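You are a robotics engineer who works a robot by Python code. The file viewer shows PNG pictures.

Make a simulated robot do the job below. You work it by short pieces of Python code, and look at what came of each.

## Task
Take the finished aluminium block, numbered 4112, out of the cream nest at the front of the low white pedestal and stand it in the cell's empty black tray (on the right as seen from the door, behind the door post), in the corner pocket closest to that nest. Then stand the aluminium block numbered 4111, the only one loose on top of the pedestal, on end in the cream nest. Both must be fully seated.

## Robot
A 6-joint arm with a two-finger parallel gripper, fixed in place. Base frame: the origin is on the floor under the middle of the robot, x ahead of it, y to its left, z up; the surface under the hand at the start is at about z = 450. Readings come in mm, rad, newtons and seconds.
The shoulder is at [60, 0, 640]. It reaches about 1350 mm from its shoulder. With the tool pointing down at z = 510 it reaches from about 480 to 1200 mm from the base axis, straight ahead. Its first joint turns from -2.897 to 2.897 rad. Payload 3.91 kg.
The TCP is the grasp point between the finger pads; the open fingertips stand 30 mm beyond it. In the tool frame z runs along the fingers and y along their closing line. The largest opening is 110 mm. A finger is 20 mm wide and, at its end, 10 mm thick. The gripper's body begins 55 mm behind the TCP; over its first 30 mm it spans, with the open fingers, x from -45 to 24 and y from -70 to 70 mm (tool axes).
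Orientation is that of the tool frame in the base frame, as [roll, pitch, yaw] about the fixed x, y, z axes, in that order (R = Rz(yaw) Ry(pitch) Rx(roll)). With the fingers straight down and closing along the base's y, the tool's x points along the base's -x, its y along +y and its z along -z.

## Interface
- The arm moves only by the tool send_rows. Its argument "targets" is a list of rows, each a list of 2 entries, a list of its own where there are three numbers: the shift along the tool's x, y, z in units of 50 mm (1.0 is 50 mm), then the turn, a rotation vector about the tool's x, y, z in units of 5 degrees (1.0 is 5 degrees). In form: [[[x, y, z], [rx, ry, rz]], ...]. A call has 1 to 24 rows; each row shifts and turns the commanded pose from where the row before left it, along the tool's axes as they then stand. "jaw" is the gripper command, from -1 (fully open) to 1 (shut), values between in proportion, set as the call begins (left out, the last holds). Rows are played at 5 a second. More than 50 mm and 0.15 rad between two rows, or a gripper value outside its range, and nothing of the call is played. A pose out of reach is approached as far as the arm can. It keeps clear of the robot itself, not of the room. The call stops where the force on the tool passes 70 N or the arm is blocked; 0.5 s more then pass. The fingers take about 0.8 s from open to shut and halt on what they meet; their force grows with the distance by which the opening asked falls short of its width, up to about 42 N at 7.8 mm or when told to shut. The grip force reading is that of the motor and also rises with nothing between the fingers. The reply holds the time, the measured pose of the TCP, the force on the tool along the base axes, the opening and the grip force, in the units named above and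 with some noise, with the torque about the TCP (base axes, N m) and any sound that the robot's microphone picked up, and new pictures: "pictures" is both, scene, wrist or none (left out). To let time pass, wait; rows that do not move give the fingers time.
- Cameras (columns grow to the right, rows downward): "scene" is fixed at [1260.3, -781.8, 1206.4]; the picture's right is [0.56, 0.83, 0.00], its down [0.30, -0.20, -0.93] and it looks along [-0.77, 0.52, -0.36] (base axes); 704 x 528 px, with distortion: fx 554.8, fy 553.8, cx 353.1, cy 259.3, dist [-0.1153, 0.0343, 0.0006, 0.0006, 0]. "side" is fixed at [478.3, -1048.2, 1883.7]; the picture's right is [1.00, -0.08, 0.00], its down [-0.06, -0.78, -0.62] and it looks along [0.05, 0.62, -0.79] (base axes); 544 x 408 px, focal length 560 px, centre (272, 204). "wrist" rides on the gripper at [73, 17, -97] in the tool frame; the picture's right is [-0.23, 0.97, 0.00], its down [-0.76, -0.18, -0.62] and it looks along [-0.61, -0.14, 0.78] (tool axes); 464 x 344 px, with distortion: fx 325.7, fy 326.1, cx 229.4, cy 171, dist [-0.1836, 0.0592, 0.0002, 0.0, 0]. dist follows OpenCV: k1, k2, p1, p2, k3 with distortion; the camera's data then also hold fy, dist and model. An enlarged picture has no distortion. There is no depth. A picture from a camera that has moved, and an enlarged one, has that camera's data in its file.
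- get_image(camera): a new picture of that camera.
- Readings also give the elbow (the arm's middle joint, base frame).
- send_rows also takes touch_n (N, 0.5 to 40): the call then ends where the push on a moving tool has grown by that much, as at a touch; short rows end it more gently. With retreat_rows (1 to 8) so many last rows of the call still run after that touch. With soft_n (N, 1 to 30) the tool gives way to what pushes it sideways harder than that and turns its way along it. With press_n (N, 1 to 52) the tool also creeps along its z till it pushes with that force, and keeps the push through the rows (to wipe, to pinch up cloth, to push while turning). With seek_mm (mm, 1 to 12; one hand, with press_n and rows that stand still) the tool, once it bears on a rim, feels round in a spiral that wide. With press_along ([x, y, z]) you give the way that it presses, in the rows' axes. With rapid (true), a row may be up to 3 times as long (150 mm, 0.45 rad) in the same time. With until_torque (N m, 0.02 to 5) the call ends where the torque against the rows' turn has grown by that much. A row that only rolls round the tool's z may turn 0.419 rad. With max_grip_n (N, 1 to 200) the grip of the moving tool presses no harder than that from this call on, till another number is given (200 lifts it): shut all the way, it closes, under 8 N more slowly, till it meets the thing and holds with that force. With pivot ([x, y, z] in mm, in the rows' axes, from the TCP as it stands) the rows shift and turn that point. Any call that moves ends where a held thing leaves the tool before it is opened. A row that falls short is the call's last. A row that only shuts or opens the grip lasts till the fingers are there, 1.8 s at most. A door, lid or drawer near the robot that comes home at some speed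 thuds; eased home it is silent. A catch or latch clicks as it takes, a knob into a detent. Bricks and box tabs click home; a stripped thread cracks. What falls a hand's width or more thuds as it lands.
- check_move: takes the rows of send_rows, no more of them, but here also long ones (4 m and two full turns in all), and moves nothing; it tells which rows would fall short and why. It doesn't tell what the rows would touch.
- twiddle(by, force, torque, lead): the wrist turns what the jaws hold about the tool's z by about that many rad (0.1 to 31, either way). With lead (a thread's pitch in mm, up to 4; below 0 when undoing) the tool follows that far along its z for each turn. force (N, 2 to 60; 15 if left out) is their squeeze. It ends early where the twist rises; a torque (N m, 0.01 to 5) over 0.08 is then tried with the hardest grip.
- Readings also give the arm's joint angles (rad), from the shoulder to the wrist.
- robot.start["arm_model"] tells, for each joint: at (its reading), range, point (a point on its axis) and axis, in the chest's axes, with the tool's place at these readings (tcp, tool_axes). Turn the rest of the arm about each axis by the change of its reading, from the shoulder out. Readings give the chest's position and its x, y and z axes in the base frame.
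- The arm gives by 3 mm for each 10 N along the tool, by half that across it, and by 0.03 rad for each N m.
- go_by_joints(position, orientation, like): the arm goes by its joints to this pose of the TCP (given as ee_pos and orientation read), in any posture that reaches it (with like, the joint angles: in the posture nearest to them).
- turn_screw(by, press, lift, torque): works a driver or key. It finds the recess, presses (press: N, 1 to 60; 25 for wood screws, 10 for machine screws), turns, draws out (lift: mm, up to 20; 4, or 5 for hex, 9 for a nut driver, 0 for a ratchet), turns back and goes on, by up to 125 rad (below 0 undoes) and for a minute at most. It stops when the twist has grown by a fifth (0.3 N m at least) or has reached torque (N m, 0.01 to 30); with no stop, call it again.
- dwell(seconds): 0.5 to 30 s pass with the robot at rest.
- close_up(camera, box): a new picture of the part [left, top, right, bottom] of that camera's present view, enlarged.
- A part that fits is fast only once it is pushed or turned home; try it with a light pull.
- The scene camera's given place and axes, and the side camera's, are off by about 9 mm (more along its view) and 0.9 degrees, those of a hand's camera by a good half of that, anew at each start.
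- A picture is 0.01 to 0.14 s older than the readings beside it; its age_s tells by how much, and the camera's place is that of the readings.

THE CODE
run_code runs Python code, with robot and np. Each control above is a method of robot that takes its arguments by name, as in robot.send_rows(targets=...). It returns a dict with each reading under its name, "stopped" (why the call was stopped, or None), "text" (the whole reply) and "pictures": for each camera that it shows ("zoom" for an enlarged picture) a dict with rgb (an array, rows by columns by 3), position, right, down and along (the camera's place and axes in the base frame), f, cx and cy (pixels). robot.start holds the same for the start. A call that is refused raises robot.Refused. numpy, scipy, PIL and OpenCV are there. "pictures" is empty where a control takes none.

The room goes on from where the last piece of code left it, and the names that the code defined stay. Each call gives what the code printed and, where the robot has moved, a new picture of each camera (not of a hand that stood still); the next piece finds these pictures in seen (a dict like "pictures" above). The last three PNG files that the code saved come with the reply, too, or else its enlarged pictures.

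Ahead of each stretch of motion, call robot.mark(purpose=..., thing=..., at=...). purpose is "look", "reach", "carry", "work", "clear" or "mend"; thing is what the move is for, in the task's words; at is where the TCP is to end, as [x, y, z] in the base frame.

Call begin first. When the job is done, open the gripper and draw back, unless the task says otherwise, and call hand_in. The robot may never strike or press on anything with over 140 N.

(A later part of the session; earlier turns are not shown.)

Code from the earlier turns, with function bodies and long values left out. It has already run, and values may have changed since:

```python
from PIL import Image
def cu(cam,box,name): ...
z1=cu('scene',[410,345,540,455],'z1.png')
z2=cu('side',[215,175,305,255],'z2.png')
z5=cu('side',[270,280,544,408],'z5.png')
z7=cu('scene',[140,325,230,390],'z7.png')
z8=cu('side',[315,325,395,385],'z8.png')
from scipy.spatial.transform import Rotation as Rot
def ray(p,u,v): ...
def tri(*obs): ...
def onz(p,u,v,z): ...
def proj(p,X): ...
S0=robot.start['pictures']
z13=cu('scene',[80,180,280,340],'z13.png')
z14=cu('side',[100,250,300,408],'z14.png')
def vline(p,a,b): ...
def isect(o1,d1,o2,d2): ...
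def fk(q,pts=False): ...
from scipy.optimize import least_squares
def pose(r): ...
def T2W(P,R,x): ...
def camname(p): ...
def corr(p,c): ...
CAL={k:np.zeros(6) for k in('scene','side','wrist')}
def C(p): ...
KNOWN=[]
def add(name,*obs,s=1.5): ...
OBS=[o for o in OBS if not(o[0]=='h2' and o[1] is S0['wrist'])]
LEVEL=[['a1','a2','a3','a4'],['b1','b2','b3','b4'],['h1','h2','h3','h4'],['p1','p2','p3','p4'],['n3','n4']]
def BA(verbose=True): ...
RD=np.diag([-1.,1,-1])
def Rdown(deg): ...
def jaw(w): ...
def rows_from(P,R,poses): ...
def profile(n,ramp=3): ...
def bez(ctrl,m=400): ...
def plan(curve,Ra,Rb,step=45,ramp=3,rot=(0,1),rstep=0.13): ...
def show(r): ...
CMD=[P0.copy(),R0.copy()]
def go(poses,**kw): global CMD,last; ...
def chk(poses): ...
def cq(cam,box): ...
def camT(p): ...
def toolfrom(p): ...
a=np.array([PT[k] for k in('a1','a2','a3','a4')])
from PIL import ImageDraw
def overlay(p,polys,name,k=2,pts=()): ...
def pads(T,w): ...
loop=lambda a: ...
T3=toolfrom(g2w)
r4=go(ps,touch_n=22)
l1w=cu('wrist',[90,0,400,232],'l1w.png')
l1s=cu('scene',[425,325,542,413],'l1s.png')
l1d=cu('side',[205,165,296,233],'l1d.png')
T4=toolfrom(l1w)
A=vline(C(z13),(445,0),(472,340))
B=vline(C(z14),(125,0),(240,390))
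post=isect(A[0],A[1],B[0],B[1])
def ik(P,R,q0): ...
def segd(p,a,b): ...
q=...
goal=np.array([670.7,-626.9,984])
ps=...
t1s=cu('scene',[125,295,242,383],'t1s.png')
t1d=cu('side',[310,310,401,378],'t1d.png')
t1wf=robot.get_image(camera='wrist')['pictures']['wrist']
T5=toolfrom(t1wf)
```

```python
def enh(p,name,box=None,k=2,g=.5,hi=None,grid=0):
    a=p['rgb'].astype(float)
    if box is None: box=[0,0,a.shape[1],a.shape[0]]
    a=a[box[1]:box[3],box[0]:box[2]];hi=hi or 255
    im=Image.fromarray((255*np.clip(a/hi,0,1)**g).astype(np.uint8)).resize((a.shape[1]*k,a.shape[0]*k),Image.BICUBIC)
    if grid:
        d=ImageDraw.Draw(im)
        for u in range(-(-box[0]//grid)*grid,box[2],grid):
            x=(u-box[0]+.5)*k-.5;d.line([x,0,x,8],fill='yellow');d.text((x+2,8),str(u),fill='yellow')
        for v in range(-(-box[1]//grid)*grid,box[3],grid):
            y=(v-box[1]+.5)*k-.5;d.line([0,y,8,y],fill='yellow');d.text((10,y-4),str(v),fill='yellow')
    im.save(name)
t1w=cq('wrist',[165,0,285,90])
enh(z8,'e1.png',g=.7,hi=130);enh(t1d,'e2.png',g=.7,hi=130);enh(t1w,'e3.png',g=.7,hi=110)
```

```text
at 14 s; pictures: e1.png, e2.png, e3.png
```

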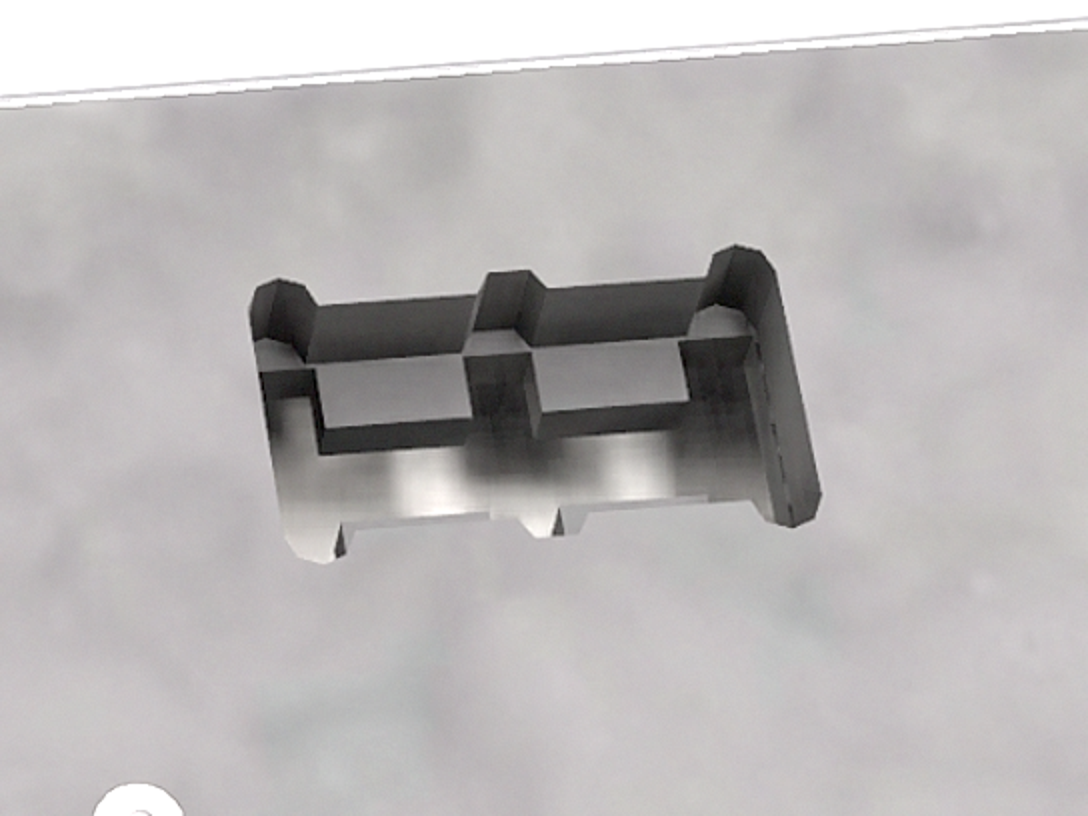

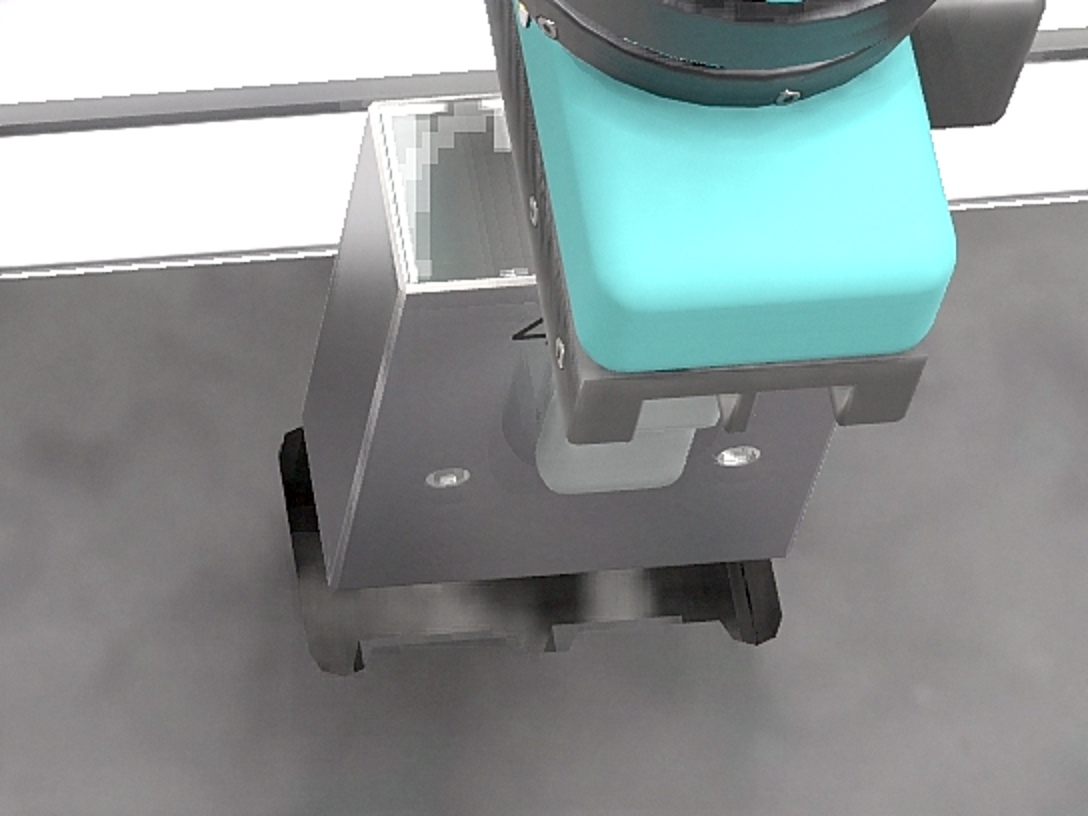

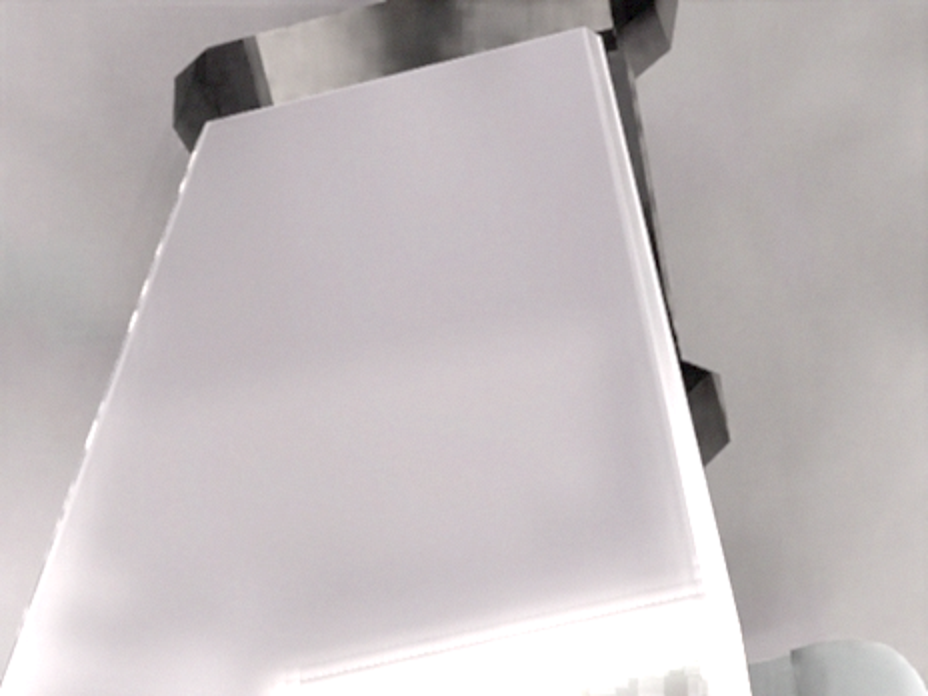

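```python
enh(z7,'e1.png',box=[120,100,580,410],k=3,g=.7,hi=130);enh(t1s,'e2.png',box=[180,190,540,480],k=3,g=.7,hi=130)
t1w2=cq('wrist',[15,25,145,155]);enh(t1w2,'e3.png',g=.7,hi=110)
```

```text
at 14 s; pictures: e1.png, e2.png, e3.png
```

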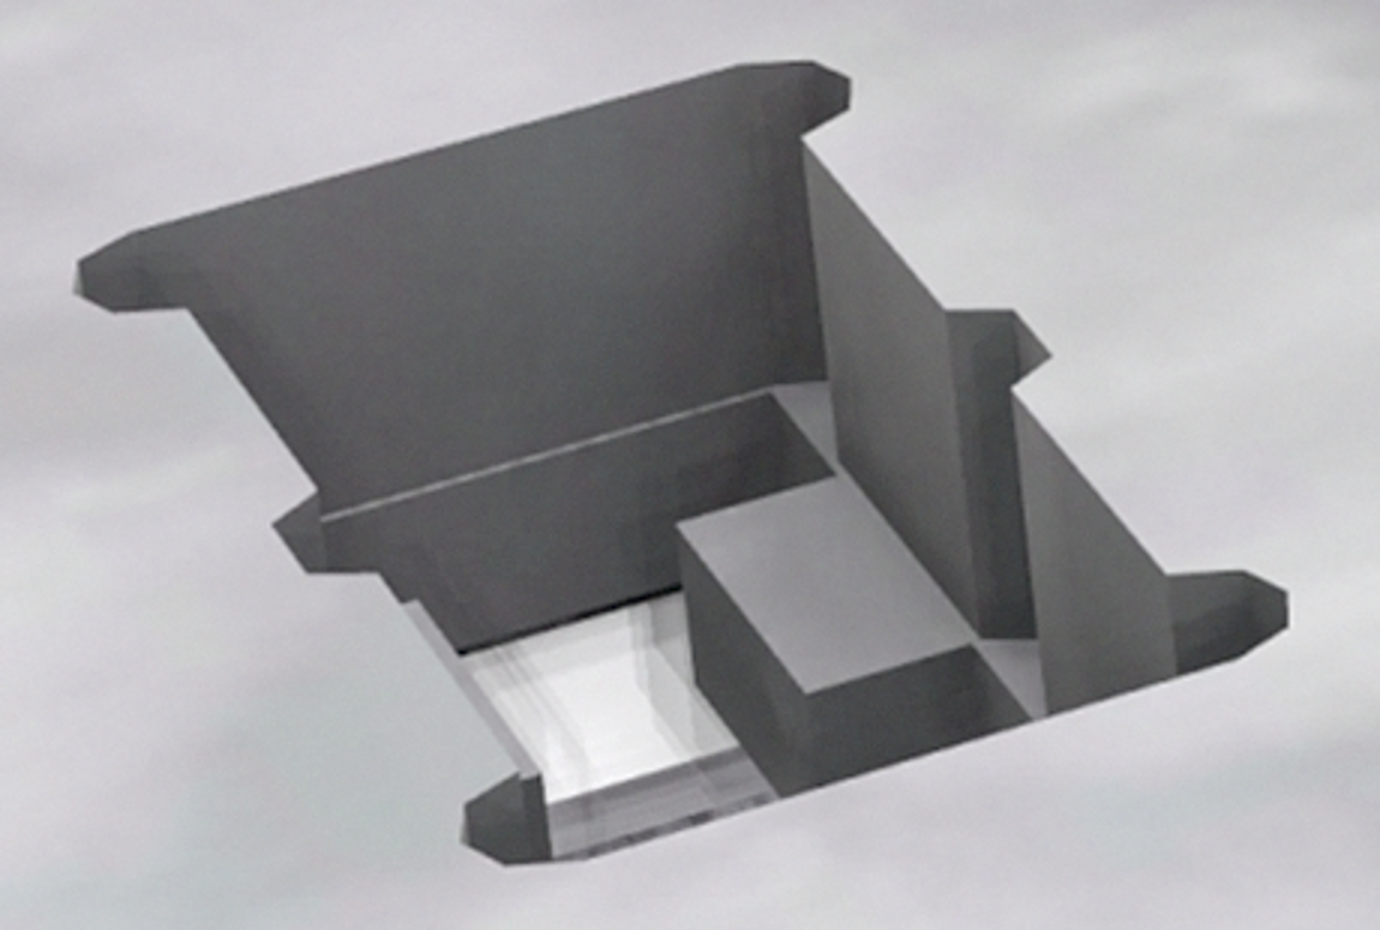

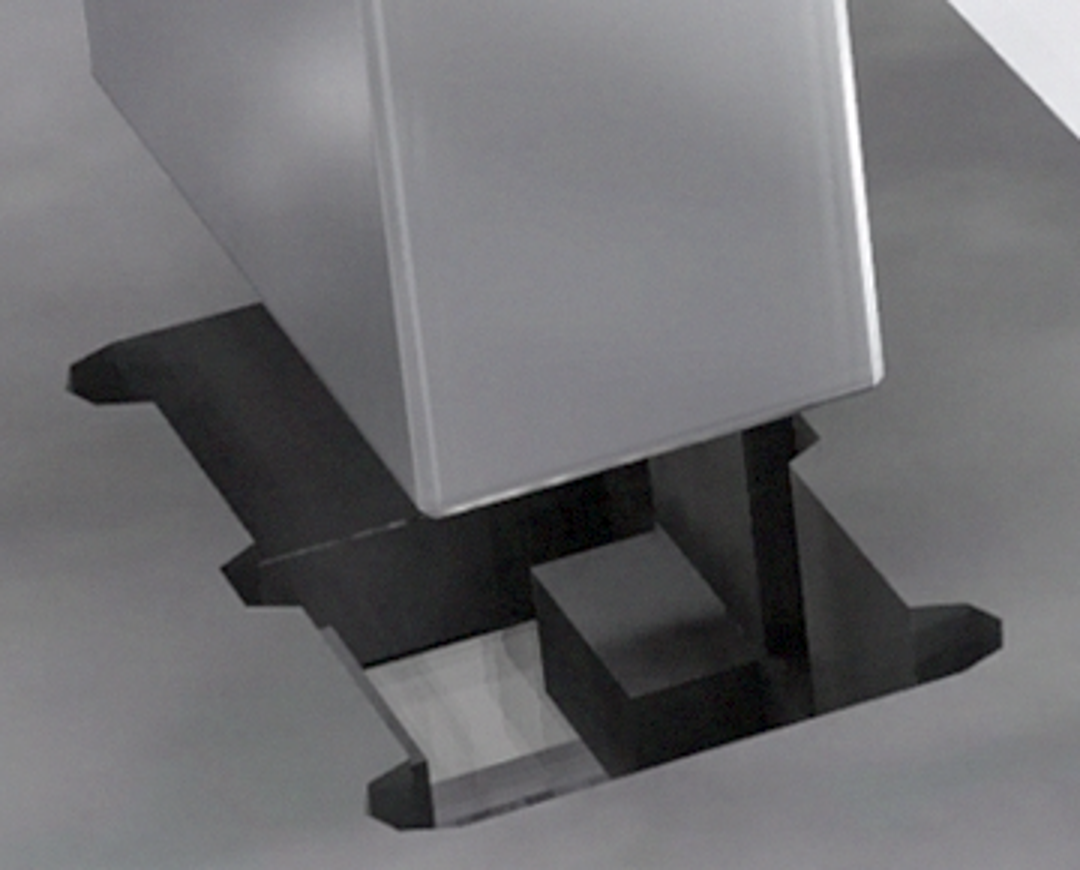

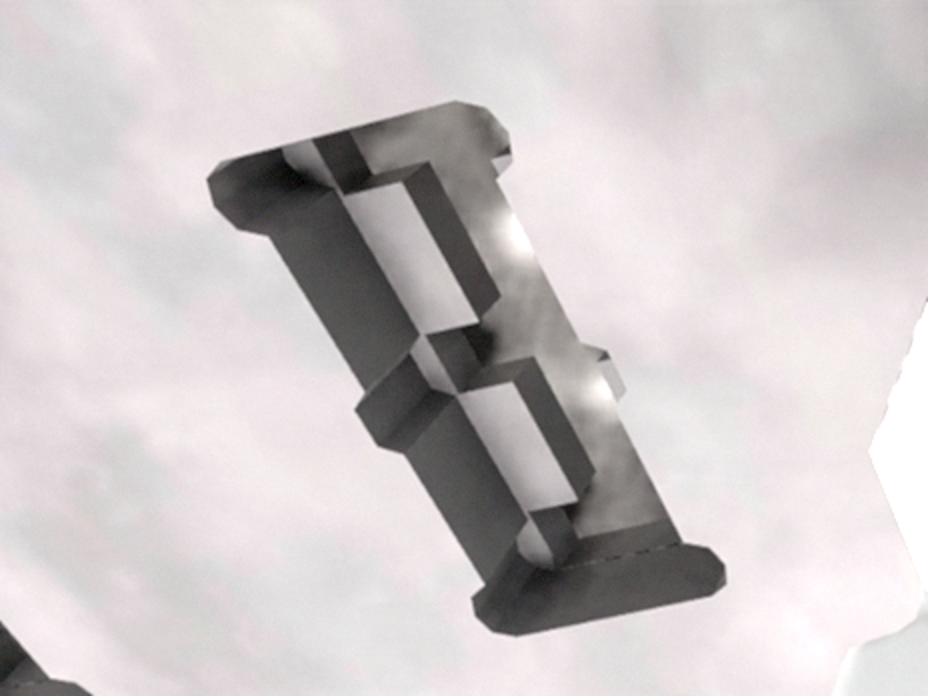

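```python
def E(p,u,v,k=2,o=(0,0)): return (p,(u+.5)/k-.5+o[0],(v+.5)/k-.5+o[1])
sz=lambda u,v:E(z7,u,v,3,(120,100));dz=lambda u,v:E(z8,u,v)
pk={'q1':(sz(803,137),dz(317,305)),'q2':(sz(946,310),dz(477,294)),'q3':(sz(1013,309),dz(487,272)),'q4':(sz(1052,355),dz(530,269)),'q5':(sz(1013,389),dz(546,288)),'q6':(sz(1169,574),dz(706,278)),
'q7':(sz(188,309),dz(354,529)),'q8':(sz(317,490),dz(521,519)),'q9':(sz(380,573),dz(589,513)),'q10':(sz(520,772),dz(752,502)),
'q11':(sz(737,66),dz(249,312)),'q12':(sz(1237,658),dz(776,271)),'q13':(sz(586,859),dz(822,494)),'q14':(sz(138,232),dz(286,540))}
OBS=[o for o in OBS if o[0] not in('p1','p2','p3','p4')];LEVEL=[L for L in LEVEL if 'p1' not in L]
for n,(u,v) in pk.items(): add(n,u,v,s=1.2 if n in('q1','q2','q3','q4','q5','q6') else 2)
LEVEL.append(list(pk))
add('q3',E(t1w,720,374),s=2);add('q4',E(t1w,730,440),s=2)
# held block's lower corners in the tool frame
BL={'--':[33.3,-15,85.4],'+-':[-36.7,-15,85.4],'++':[-36.7,15,85.4],'-+':[33.3,15,85.4]}
ts_=lambda u,v:E(t1s,u,v,3,(180,190))
blk={'--':[ts_(92,73),E(t1d,331,589),E(t1w,205,123)],'+-':[ts_(428,520),E(t1d,788,557)],'++':[ts_(886,383)],'-+':[E(t1d,302,418),E(t1w,596,26)]}
for k,obs in blk.items():
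    for p,u,v in obs: KNOWN.append((T2W(*T5,BL[k])[0],p,u,v,3))
PT=BA()
for k,obs in blk.items():
    if len(obs)>1:
        X,e=tri(*[(C(p),u,v) for p,u,v in obs]);print(k,X,e,T2W(*T5,BL[k])[0])
    for p,u,v in obs: print('    ',camname(p),onz(C(p),u,v,T2W(*T5,BL[k])[0][2]))
```

```text
cost 33.06352484919272
scene [-7.62 -4.7   7.03] [ 0.74  0.49 -0.21]
side [-1.69  5.88 -3.29] [ 0.69  0.3  -0.12]
wrist [-3.88  4.09  3.42] [-0.44  0.83  0.14]
a1 [468.28  50.91 538.52] [0.44 0.44 0.7 ]
a2 [468.27  79.66 538.54] [0.42 0.44 0.72]
a3 [538.32  79.82 538.58] [0.59 0.51 0.68]
a4 [538.24  50.92 538.6 ] [0.58 0.52 0.65]
b1 [761.71 -53.24 554.31] [0.71 1.02 0.91]
b2 [789.91 -59.29 554.39] [0.72 1.05 0.92]
b3 [805.2    9.83 554.43] [0.71 1.12 0.94]
b4 [776.95  15.86 554.31] [0.71 1.09 0.93]
b5 [761.9  -52.22 447.32] [1.38 2.27 2.44]
b6 [790.41 -59.43 450.03] [1.36 2.28 2.45]
h1 [ 747.16 -134.42  449.91] [0.94 1.15 1.28]
h2 [746.38 215.28 449.93] [1.07 2.   1.39]
h3 [1096.45 -134.58  449.93] [1.71 2.01 1.41]
h4 [1096.12  214.55  450.  ] [1.88 2.41 1.42]
n1 [463.66  15.35 454.66] [0.53 0.58 0.97]
n2 [519.22  20.69 459.86] [0.55 0.53 0.79]
n3 [590.89  15.72 444.68] [0.66 0.66 0.81]
n4 [591.14 115.43 444.84] [0.88 1.21 0.97]
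n5 [519.67 109.77 460.03] [0.57 0.58 0.86]
q1 [ 644.27 -609.52  878.  ] [0.43 0.29 0.43]
q10 [ 699.69 -642.67  878.12] [0.57 0.37 0.5 ]
q11 [ 634.58 -609.87  878.07] [0.57 0.38 0.49]
q12 [ 709.38 -609.59  878.24] [0.57 0.39 0.5 ]
q13 [ 709.47 -642.51  878.19] [0.57 0.37 0.5 ]
q14 [ 634.83 -642.56  878.  ] [0.58 0.39 0.5 ]
q2 [ 666.94 -609.6   878.06] [0.42 0.3  0.43]
q3 [ 668.88 -606.64  878.12] [0.31 0.26 0.39]
q4 [ 674.84 -606.67  878.18] [0.31 0.26 0.39]
q5 [ 676.78 -609.48  878.01] [0.42 0.3  0.43]
q6 [ 699.49 -609.53  878.15] [0.43 0.31 0.43]
q7 [ 644.35 -642.53  877.99] [0.57 0.37 0.49]
q8 [ 667.36 -642.76  878.23] [0.56 0.37 0.49]
q9 [ 676.98 -642.54  878.09] [0.56 0.37 0.49]
ts [ 609.15 -682.38  879.04] [0.94 0.61 0.9 ]
  resid [491.31  27.79 570.58] wrist (61, 166) [-0.37 -3.1 ]
  resid [511.31  27.79 570.57] wrist (86, 236) [5.68 2.63]
  resid [511.32  89.79 570.67] wrist (361, 178) [-0.42  6.98]
  resid [511.32  89.79 570.67] scene (339, 177) [3.91 0.05]
  resid [ 636.6  -641.82  899.12] wrist (102.25, 61.25) [-2.5   5.92]
-- [ 635.92 -641.54  899.23] [0.4, 0.1, 0.3] [ 636.6  -641.82  899.12]
     scene [ 635.56 -641.82  899.12]
     side [ 636.04 -641.46  899.12]
     wrist [ 635.92 -641.23  899.12]
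+- [ 707.39 -641.79  899.06] [0.0, 0.0] [ 706.6  -641.76  898.88]
     scene [ 707.06 -641.7   898.88]
     side [ 707.44 -641.7   898.88]
     scene [ 706.48 -611.85  898.92]
-+ [ 636.33 -612.2   896.91] [0.2, 0.2] [ 636.57 -611.82  899.16]
     side [ 635.81 -613.23  899.16]
     wrist [ 636.07 -612.22  899.16]
at 14 s; pictures: none, as the robot has not moved
```

```python
led=[tri((C(z7),*sz(*u)[1:]),(C(z8),*dz(*v)[1:])) for u,v in [((677,524),(325,427)),((806,693),(470,418))]];print(led)
zf=np.mean([l[0][2] for l in led]);drop=899.0-zf;print(zf,drop)
assert 35<drop<50
base=CMD[0]+[0.5,0.6,0]
ds=list(np.arange(5,drop-5,5.0));ds+=list(np.arange(ds[-1]+2.5,drop+4.1,2.0))
print(ds)
robot.mark(purpose='carry',thing='aluminium block 4112 into the corner pocket of the black tray',at=(base-[0,0,drop]).round(1).tolist())
r6=go([(base-[0,0,d],CMD[1].copy()) for d in ds],touch_n=7)
t2s=cu('scene',[125,295,242,383],'t2s.png')
t2d=cu('side',[310,310,401,378],'t2d.png')
t2wf=robot.get_image(camera='wrist')['pictures']['wrist']
T6=toolfrom(t2wf);print(T6[0],Rot.from_matrix(T6[1]@RD.T).as_rotvec(degrees=True),CMD[0])
```

```text
[(array([ 645.9 , -618.96,  857.96]), [0.1, 0.1]), (array([ 666.65, -619.05,  857.86]), [0.0, 0.0])]
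857.9109198557596 41.08908014424037
[np.float64(5.0), np.float64(10.0), np.float64(15.0), np.float64(20.0), np.float64(25.0), np.float64(30.0), np.float64(35.0), np.float64(37.5), np.float64(39.5), np.float64(41.5), np.float64(43.5)]
{'stopped': None, 'time': 17.1, 'ee_pos': [670.3, -625.2, 943.4], 'orientation': [3.141, -0.003, 3.141], 'force': [0.5, 1.0, -1.9], 'ft_torque': [-0.02, -0.07, 0.02], 'grip_width': 29.7, 'grip_force': 42.0, 'joint angles': [0.798, 0.487, 0.0, 1.145, 0.0, 1.506, -0.798]}
t2s.png {'position': array([1260.3, -781.8, 1206.4]), 'right': array([0.56, 0.83, 0.  ]), 'down': array([ 0.3 , -0.2 , -0.93]), 'along': array([-0.77,  0.52, -0.36]), 'f': 3193.0, 'cx': 1346.8, 'cy': -206.6, 'age_s': 0.101, 'rgb': (525, 704, 3)}
t2d.png {'position': array([  478.3, -1048.2,  1883.7]), 'right': array([ 1.  , -0.08,  0.  ]), 'down': array([-0.06, -0.78, -0.62]), 'along': array([ 0.05,  0.62, -0.79]), 'f': 3350.6, 'cx': -227.2, 'cy': -632.9, 'age_s': 0.078, 'rgb': (408, 544, 3)}
[ 670.44 -624.19  944.52] [0.08 0.05 0.06] [ 671.2 -626.3  940.5]
at 17 s; pictures: scene, wrist, side, t2s.png, t2d.png
```

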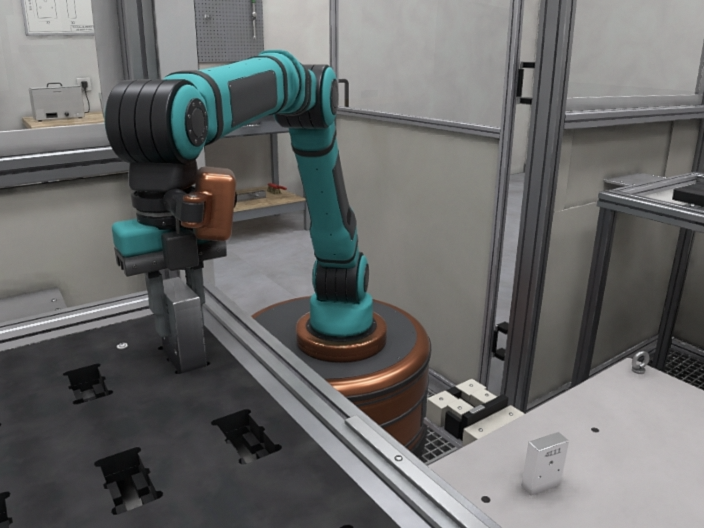

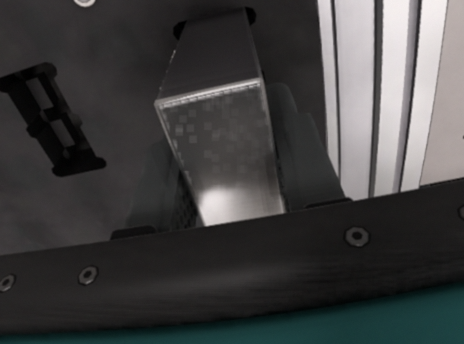

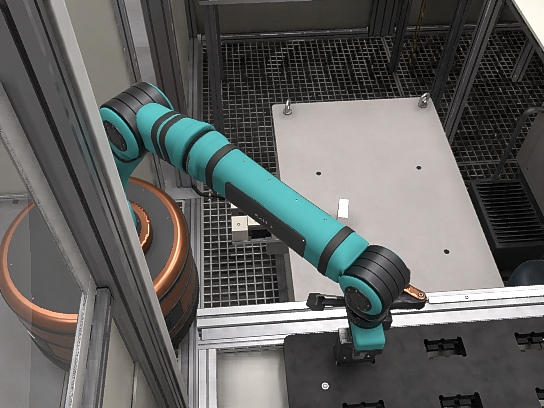

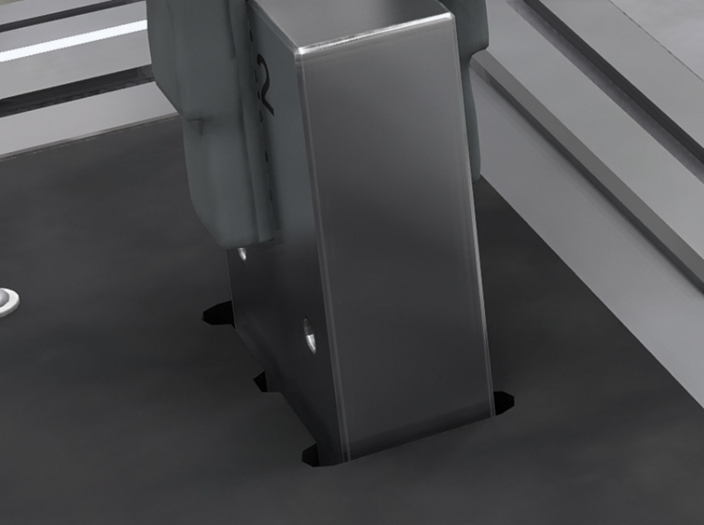

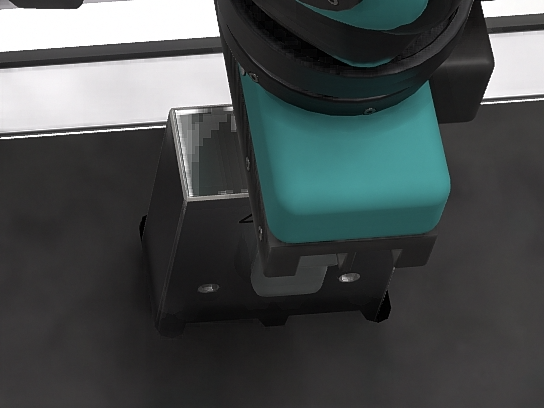

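```python
ztop=zf+105.0
for p,u,v in [(t2s,298,53),(t2s,455,14),(t2d,186,201),(t2d,171,109)]: print(camname(p),onz(C(p),u,v,ztop))
print('block height',a[:,2].mean()-(T3[0][2]-85.4))
b=np.array([PT[k] for k in('b1','b2','b3','b4')]);bc=b.mean(0);dv=b[2]+b[3]-b[0]-b[1];byaw=np.degrees(np.arctan2(dv[1],dv[0]));print(bc,byaw,np.linalg.norm(dv)/2)
n0s=cu('scene',[415,352,532,440],'n0s.png');n0d=cu('side',[210,180,301,248],'n0d.png')
```

```text
scene [ 708.21 -639.79  962.91]
scene [ 707.26 -610.18  962.91]
side [ 636.15 -640.24  962.91]
side [ 636.3  -610.73  962.91]
block height 105.06450859554627
[783.44 -21.71 554.36] 77.5497650026931 70.7774352706676
n0s.png {'position': array([1260.3, -781.8, 1206.4]), 'right': array([0.56, 0.83, 0.  ]), 'down': array([ 0.3 , -0.2 , -0.93]), 'along': array([-0.77,  0.52, -0.36]), 'f': 3169.1, 'cx': -348.3, 'cy': -533.0, 'age_s': 0.101, 'rgb': (525, 704, 3)}
n0d.png {'position': array([  478.3, -1048.2,  1883.7]), 'right': array([ 1.  , -0.08,  0.  ]), 'down': array([-0.06, -0.78, -0.62]), 'along': array([ 0.05,  0.62, -0.79]), 'f': 3350.6, 'cx': 370.6, 'cy': 144.2, 'age_s': 0.078, 'rgb': (408, 544, 3)}
at 17 s; pictures: n0s.png, n0d.png
```

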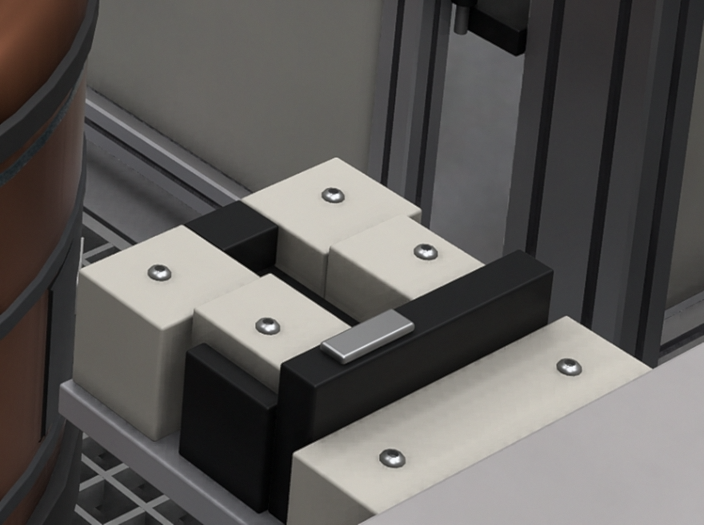

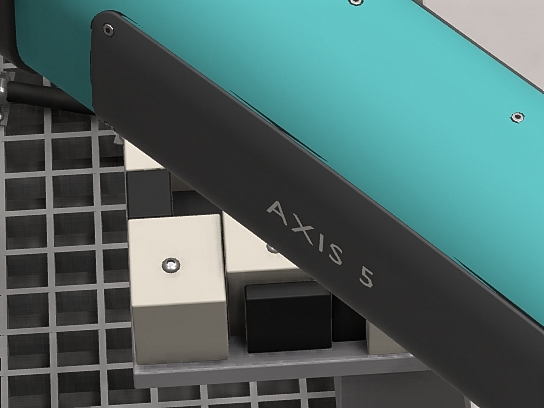

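```python
robot.mark(purpose='clear',thing='aluminium block 4112 in the tray',at=(CMD[0]+[0,0,70]).round(1).tolist())
r7=go([(CMD[0].copy(),CMD[1].copy())],jaw=jaw(62))
assert r7['stopped'] is None and r7['grip_width']>58
goal=np.array([bc[0]+0.3,bc[1]-1.5,bc[2]+56])
A_=CMD[0]+[0,0,52]
curve=np.r_[np.linspace(CMD[0],A_,30)[:-1],bez([A_,A_+[0,0,70],[700,-470,1080],[770,-60,900],goal+[0,0,130],goal])]
ps=plan(curve,CMD[1],Rdown(byaw),step=48,ramp=2.5,rot=(.14,.92))
for P,R in ps: print(P,round(np.degrees(np.arctan2(-R[1,0],-R[0,0])),1))
chk(ps)
```

```text
{'stopped': None, 'time': 18.3, 'ee_pos': [670.0, -625.5, 943.7], 'orientation': [3.138, -0.001, -3.14], 'force': [0.2, 0.2, -0.4], 'ft_torque': [0.02, 0.01, -0.02], 'grip_width': 61.9, 'grip_force': 0.1, 'joint angles': [0.799, 0.489, 0.0, 1.141, 0.002, 1.51, -0.799]}
[ 671.2  -626.3   951.87] -0.0
[ 671.2  -626.3   982.18] -0.0
[ 674.54 -607.9  1022.26] -0.0
[ 682.63 -562.81 1032.56] 1.3
[ 690.95 -516.32 1029.91] 6.6
[ 699.14 -470.5  1021.26] 11.9
[ 707.2  -425.54 1008.77] 17.2
[ 715.12 -381.48  993.33] 22.5
[ 722.91 -338.35  975.39] 27.8
[ 730.57 -296.23  955.14] 33.1
[ 738.07 -255.24  932.64] 38.4
[ 745.39 -215.56  907.85] 43.7
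[ 752.51 -177.47  880.63] 49.0
[ 759.34 -141.39  850.74] 54.3
[ 765.8  -107.93  817.87] 59.6
[771.71 -78.06 781.63] 64.9
[776.83 -53.18 741.7 ] 70.2
[780.76 -35.12 698.17] 75.5
[783.12 -25.38 651.95] 77.5
[783.7  -23.34 621.72] 77.5
[783.74 -23.21 610.36] 77.5
21 every row is in reach
at 18 s; pictures: scene, wrist, side
```

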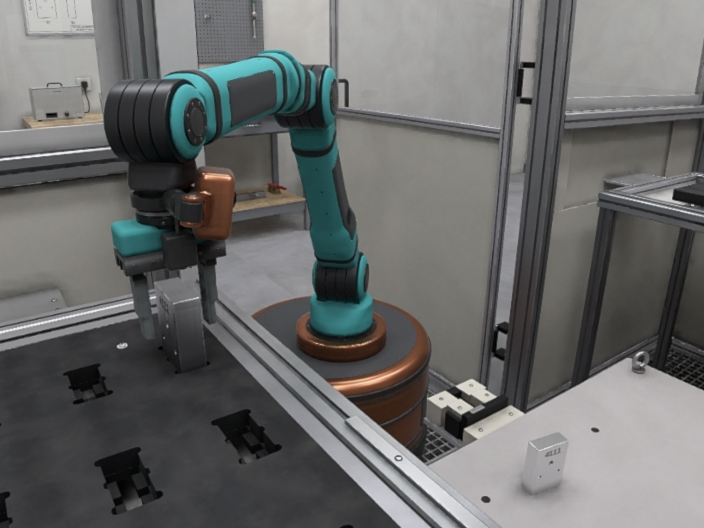

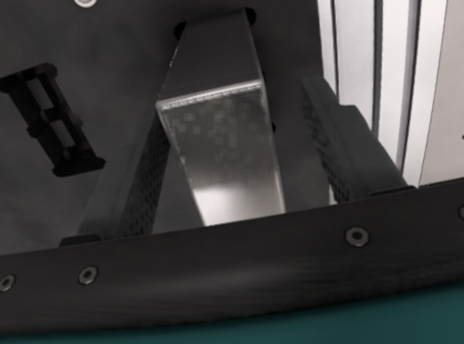

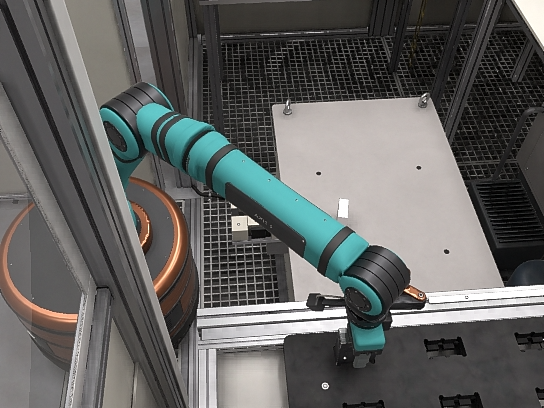

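```python
A_=CMD[0]+[0,0,66]
curve=np.r_[np.linspace(CMD[0],A_,30)[:-1],bez([A_,A_+[0,0,75],[700,-470,1080],[770,-60,900],goal+[0,0,130],goal])]
ps=plan(curve,CMD[1],Rdown(byaw),step=46,ramp=3,rot=(.15,.92));print(len(ps),[p[0] for p in ps[:6]])
assert len(ps)<=24
robot.mark(purpose='reach',thing='aluminium block 4111 on the pedestal',at=[round(bc[0],1),round(bc[1],1),round(bc[2]-20,1)])
r8=go(ps)
h2w=cu('wrist',[160,0,340,135],'h2w.png')
h2s=cu('scene',[485,385,625,490],'h2s.png')
h2d=cu('side',[300,170,391,238],'h2d.png')
T8=toolfrom(h2w);print(T8[0],Rot.from_matrix(T8[1]@Rdown(byaw).T).as_rotvec(degrees=True),CMD[0])
pl=pads(T8,62)+[(loop(b),'red')]
overlay(h2w,pl,'h2w.png');overlay(h2s,pl,'h2s.png')
```

```text
23 [array([ 671.2 , -626.3 ,  949.48]), array([ 671.2 , -626.3 ,  973.43]), array([ 671.28, -625.89, 1012.33]), array([ 676.72, -595.79, 1041.36]), array([ 684.59, -551.89, 1044.65]), array([ 692.42, -508.09, 1038.82])]
{'stopped': None, 'time': 23.9, 'ee_pos': [782.1, -21.4, 612.2], 'orientation': [-3.14, 0.001, -1.787], 'force': [-0.5, 0.5, 0.4], 'ft_torque': [0.01, 0.04, 0.01], 'grip_width': 61.9, 'grip_force': 0.1, 'joint angles': [0.03, 0.424, 0.0, 1.897, 0.0, 0.815, -1.386]}
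h2w.png {'position': array([749.4, -88.7, 709.1]), 'right': array([-0.9 ,  0.43, -0.  ]), 'down': array([0.34, 0.7 , 0.62]), 'along': array([ 0.27,  0.56, -0.78]), 'f': 766.8, 'cx': 178.5, 'cy': 432.8, 'age_s': 0.025, 'rgb': (348, 464, 3)}
h2s.png {'position': array([1260.3, -781.8, 1206.4]), 'right': array([0.56, 0.83, 0.  ]), 'down': array([ 0.3 , -0.2 , -0.93]), 'along': array([-0.77,  0.52, -0.36]), 'f': 2550.0, 'cx': -607.8, 'cy': -585.5, 'age_s': 0.105, 'rgb': (525, 704, 3)}
h2d.png {'position': array([  478.3, -1048.2,  1883.7]), 'right': array([ 1.  , -0.08,  0.  ]), 'down': array([-0.06, -0.78, -0.62]), 'along': array([ 0.05,  0.62, -0.79]), 'f': 3350.6, 'cx': -167.4, 'cy': 204.0, 'age_s': 0.082, 'rgb': (408, 544, 3)}
[782.59 -21.37 612.53] [ 0.09 -0.04  0.1 ] [783.74 -23.21 610.36]
at 24 s; pictures: scene, wrist, side, h2d.png, h2w.png, h2s.png
```

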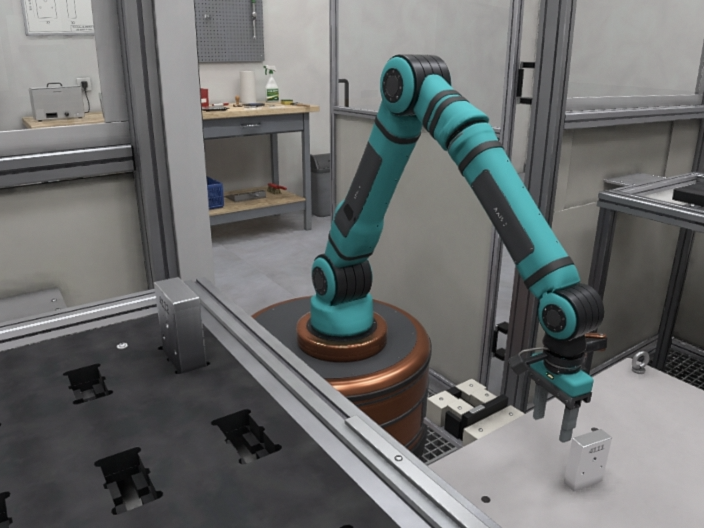

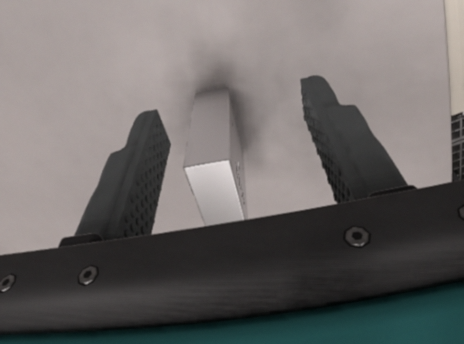

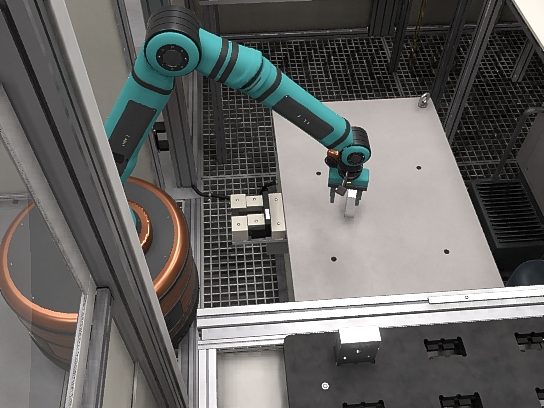

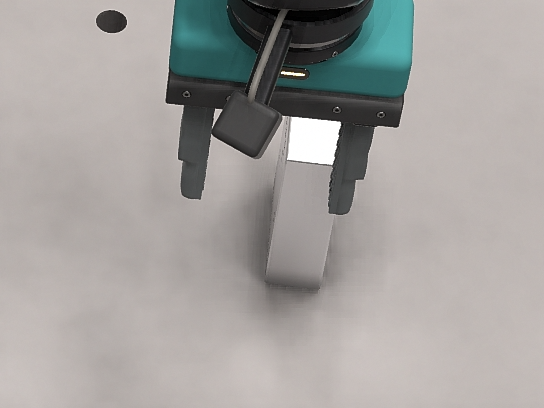

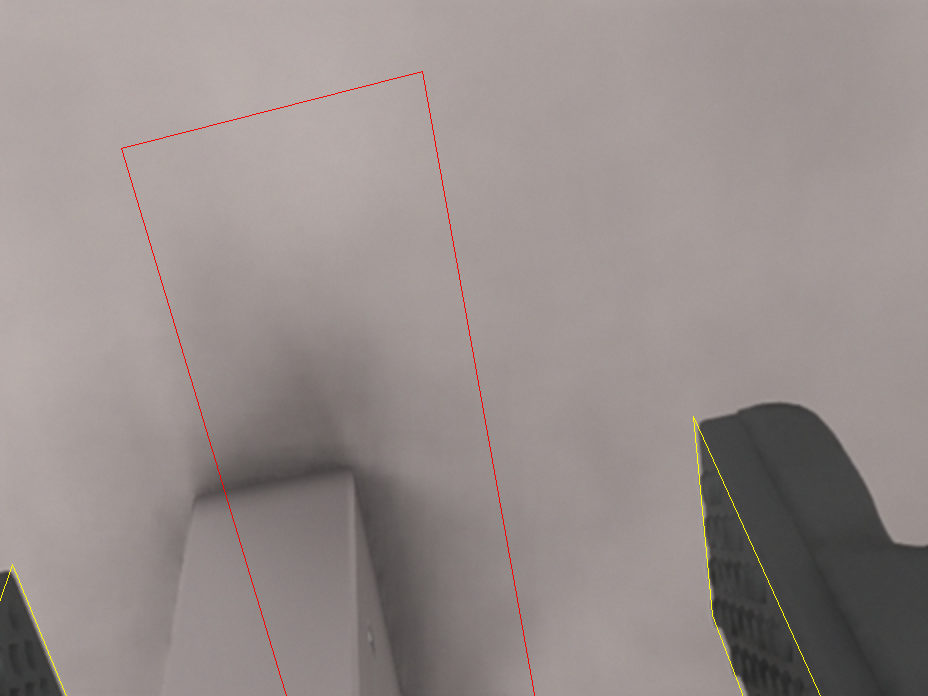

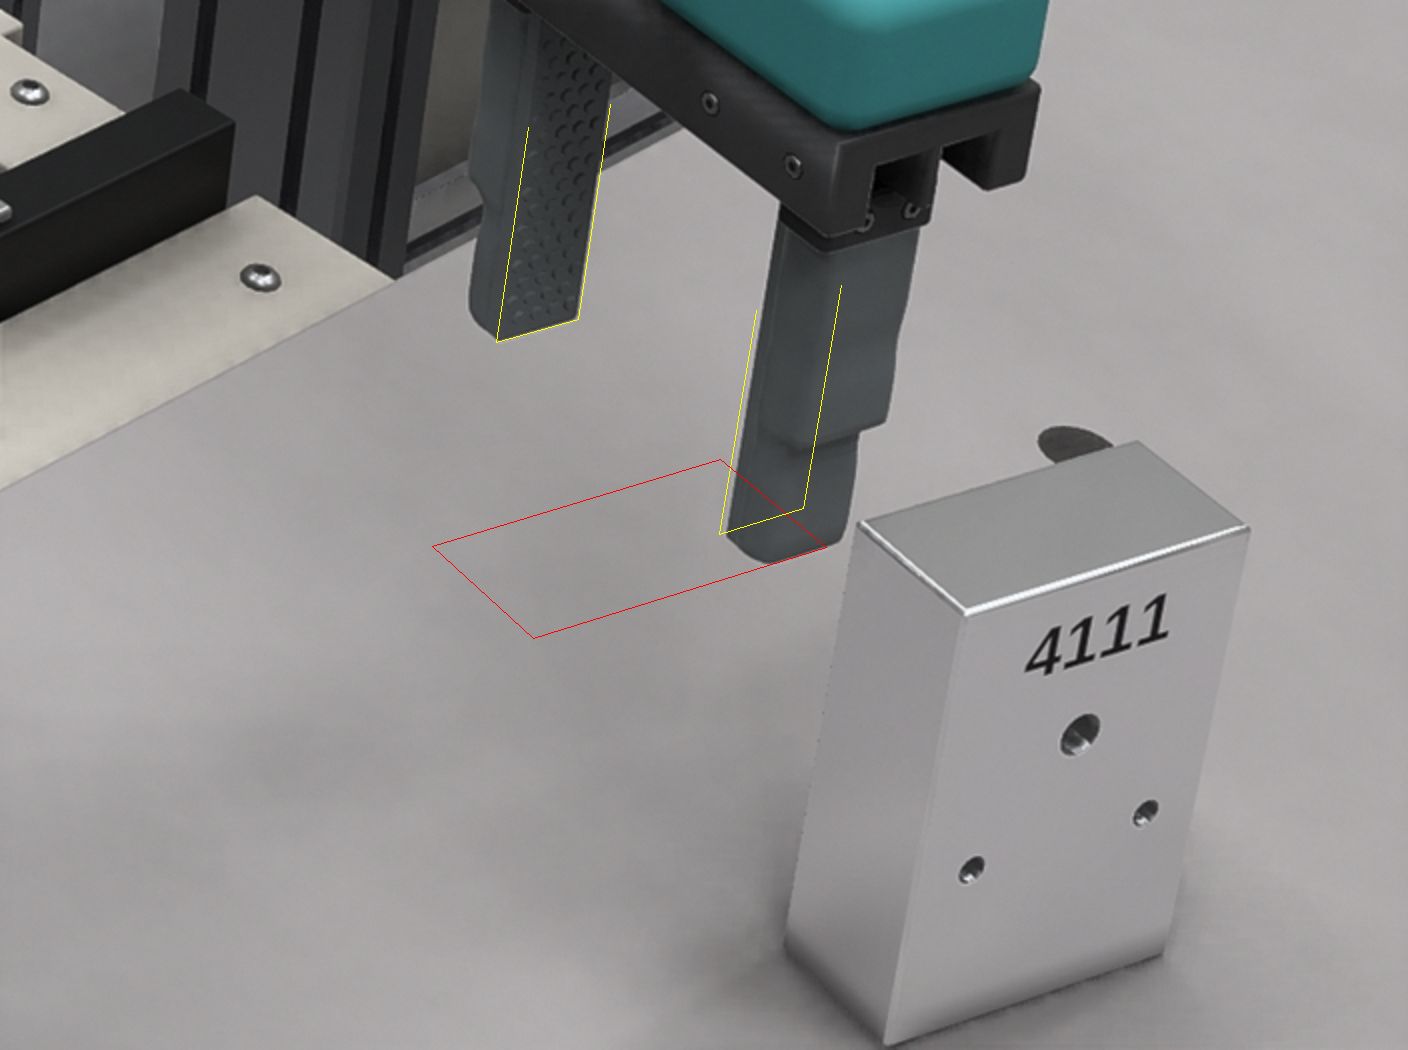

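```python
print(r8['text'])
h3w=cu('wrist',[150,120,290,225],'h3w.png')
h3s=cu('scene',[530,415,647,503],'h3s.png')
h3d=cu('side',[305,170,396,238],'h3d.png')
```

```text
time: 23.9
ee_pos: [782.1, -21.4, 612.2]
orientation: [-3.14, 0.001, -1.787]
force: [-0.5, 0.5, 0.4]
ft_torque: [0.01, 0.04, 0.01]
grip_width: 61.9
grip_force: 0.1
joint angles: [0.03, 0.424, 0.0, 1.897, 0.0, 0.815, -1.386]
elbow: [348.6, -11.4, 1161.4]
joints allow a turn about the tool's z of: [4.363, -1.571]
chest position: [63.2, -0.5, 639.3]
chest axes: [[1.0, 0.0, -0.0047], [0.0, 1.0, 0.0001], [0.0047, -0.0001, 1.0]]
h3w.png {'position': array([749.4, -88.7, 709.1]), 'right': array([-0.9 ,  0.43, -0.  ]), 'down': array([0.34, 0.7 , 0.62]), 'along': array([ 0.27,  0.56, -0.78]), 'f': 1064.2, 'cx': 263.6, 'cy': 168.8, 'age_s': 0.025, 'rgb': (348, 464, 3)}
h3s.png {'position': array([1260.3, -781.8, 1206.4]), 'right': array([0.56, 0.83, 0.  ]), 'down': array([ 0.3 , -0.2 , -0.93]), 'along': array([-0.77,  0.52, -0.36]), 'f': 2979.7, 'cx': -962.5, 'cy': -854.3, 'age_s': 0.105, 'rgb': (525, 704, 3)}
h3d.png {'position': array([  478.3, -1048.2,  1883.7]), 'right': array([ 1.  , -0.08,  0.  ]), 'down': array([-0.06, -0.78, -0.62]), 'along': array([ 0.05,  0.62, -0.79]), 'f': 3350.6, 'cx': -197.3, 'cy': 204.0, 'age_s': 0.082, 'rgb': (408, 544, 3)}
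at 24 s; pictures: h3w.png, h3s.png, h3d.png
```

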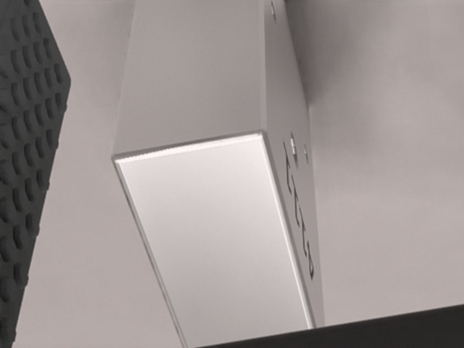

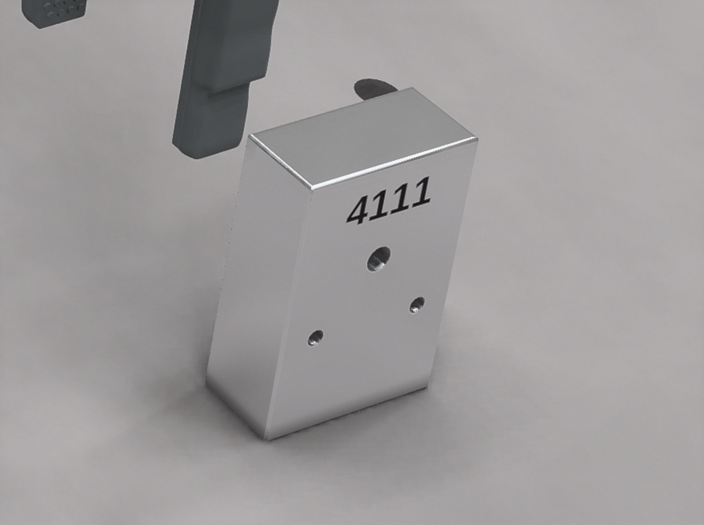

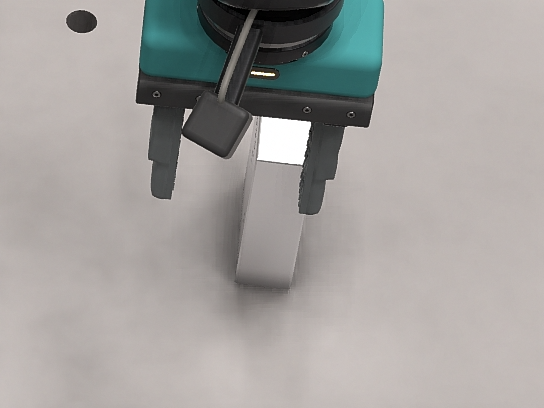

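```python
c1_=tri((C(h3s),248,136),(C(h3w),266,130),(C(h3d),257,160));c2_=tri((C(h3s),312,190),(C(h3w),111,155));print(c1_,c2_)
zt=554.6
b2=np.array([onz(C(h3s),u,v,zt) for u,v in [(248,136),(312,190),(479,138),(413,87)]]);print(b2)
wv=np.array([onz(C(h3w),u,v,zt) for u,v in [(266,130),(111,155),(184,347),(315,327)]]);print(wv)
def ang(d): return np.degrees(np.arctan2(d[1],d[0]))
print('yaw scene',ang(b2[2]+b2[3]-b2[0]-b2[1]),'wrist',ang(wv[2]-wv[1]),ang(wv[3]-wv[0]),ang(wv[1]-wv[0])+90,'centre',b2.mean(0))
```

```text
(array([803.73,  21.76, 553.4 ]), [0.2, 0.8, 0.8]) (array([831.75,  15.06, 553.3 ]), [0.5, 0.5])
[[804.45  20.6  554.6 ]
 [832.56  14.26 554.6 ]
 [848.63  84.05 554.6 ]
 [820.75  90.35 554.6 ]]
[[802.52  20.79 554.6 ]
 [830.76  13.63 554.6 ]
 [843.33  66.28 554.6 ]
 [815.33  72.83 554.6 ]]
yaw scene 76.93782358713845 wrist 76.56565917867509 76.17639384274865 75.7832807016548 centre [826.6   52.32 554.6 ]
at 24 s; pictures: none, as the robot has not moved
```

```python
add('c1',(h3s,248,136),(h3w,266,130),(h3d,257,160),s=2);add('c2',(h3s,312,190),(h3w,111,155),s=2);add('n_dummy',(z1,190,250),(z2,163,251))
OBS=[o for o in OBS if o[0]!='n_dummy']
LEVEL[1]=['b1','b2','b3','b4','c1','c2']
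for x,p,u,v,s in [([10,31,30],*E(h2s,499,341),2),([-10,31,30],*E(h2s,579,319),2)]: KNOWN.append((T2W(*T8,x)[0],p,u,v,s))
PT=BA(False);print(PT['c1'],PT['c2'],CAL)
yaw2=76.5;dl=np.array([np.cos(np.radians(yaw2)),np.sin(np.radians(yaw2)),0])
bc2=(PT['c1']+PT['c2'])/2+dl*35.3;print(bc2)
off=T8[0]-CMD[0];print(off)
goal=bc2+[0,0,42]-off-dl*1.0
ps=plan(bez([CMD[0],(CMD[0]+goal)/2+[0,0,8],goal+[0,0,14],goal]),CMD[1],Rdown(yaw2),step=32,ramp=2)
robot.mark(purpose='reach',thing='aluminium block 4111 at its new place on the pedestal',at=(bc2-[0,0,20]).round(1).tolist())
r9=go(ps)
h4w=cu('wrist',[150,0,330,180],'h4w.png')
h4s=cu('scene',[530,400,660,498],'h4s.png')
T9=toolfrom(h4w);print(T9[0],Rot.from_matrix(T9[1]@Rdown(yaw2).T).as_rotvec(degrees=True),CMD[0])
def rect(c,yaw,L=70.6,W=29.4):
    d=np.array([np.cos(np.radians(yaw)),np.sin(np.radians(yaw)),0]);n=np.array([-d[1],d[0],0])
    return np.array([c+sa*L/2*d+sb*W/2*n for sa,sb in[(-1,-1),(-1,1),(1,1),(1,-1)]])
pl=pads(T9,62)+[(loop(rect(bc2,yaw2)),'red')]
overlay(h4w,pl,'h4w.png',k=3);overlay(h4s,pl,'h4s.png')
```

```text
[803.13  21.59 553.37] [831.51  14.46 553.44] {'scene': array([-8.29, -3.91,  7.78,  0.01,  0.01, -0.  ]), 'side': array([-0.04,  6.95, -1.34,  0.01,  0.  , -0.  ]), 'wrist': array([-3.97,  4.38,  3.37, -0.01,  0.01,  0.  ])}
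[825.56  52.35 553.41]
[-1.15  1.84  2.17]
{'stopped': None, 'time': 25.4, 'ee_pos': [824.5, 50.9, 594.7], 'orientation': [3.138, -0.003, -1.804], 'force': [0.0, 0.0, -0.2], 'ft_torque': [-0.02, 0.01, 0.0], 'grip_width': 61.9, 'grip_force': 0.1, 'joint angles': [-0.068, 0.503, 0.0, 1.803, -0.003, 0.834, -1.271]}
h4w.png {'position': array([792.5, -14.9, 691.9]), 'right': array([-0.9 ,  0.44,  0.  ]), 'down': array([0.35, 0.7 , 0.62]), 'along': array([ 0.27,  0.56, -0.78]), 'f': 589.1, 'cx': 210.8, 'cy': 331.3, 'age_s': 0.026, 'rgb': (348, 464, 3)}
h4s.png {'position': array([1260.3, -781.8, 1206.4]), 'right': array([0.56, 0.83, 0.  ]), 'down': array([ 0.3 , -0.2 , -0.93]), 'along': array([-0.77,  0.52, -0.36]), 'f': 2685.4, 'cx': -866.5, 'cy': -694.6, 'age_s': 0.072, 'rgb': (525, 704, 3)}
[826.26  51.56 594.93] [-0.12  0.22  0.3 ] [826.48  49.54 593.23]
at 25 s; pictures: scene, wrist, side, h4w.png, h4s.png
```

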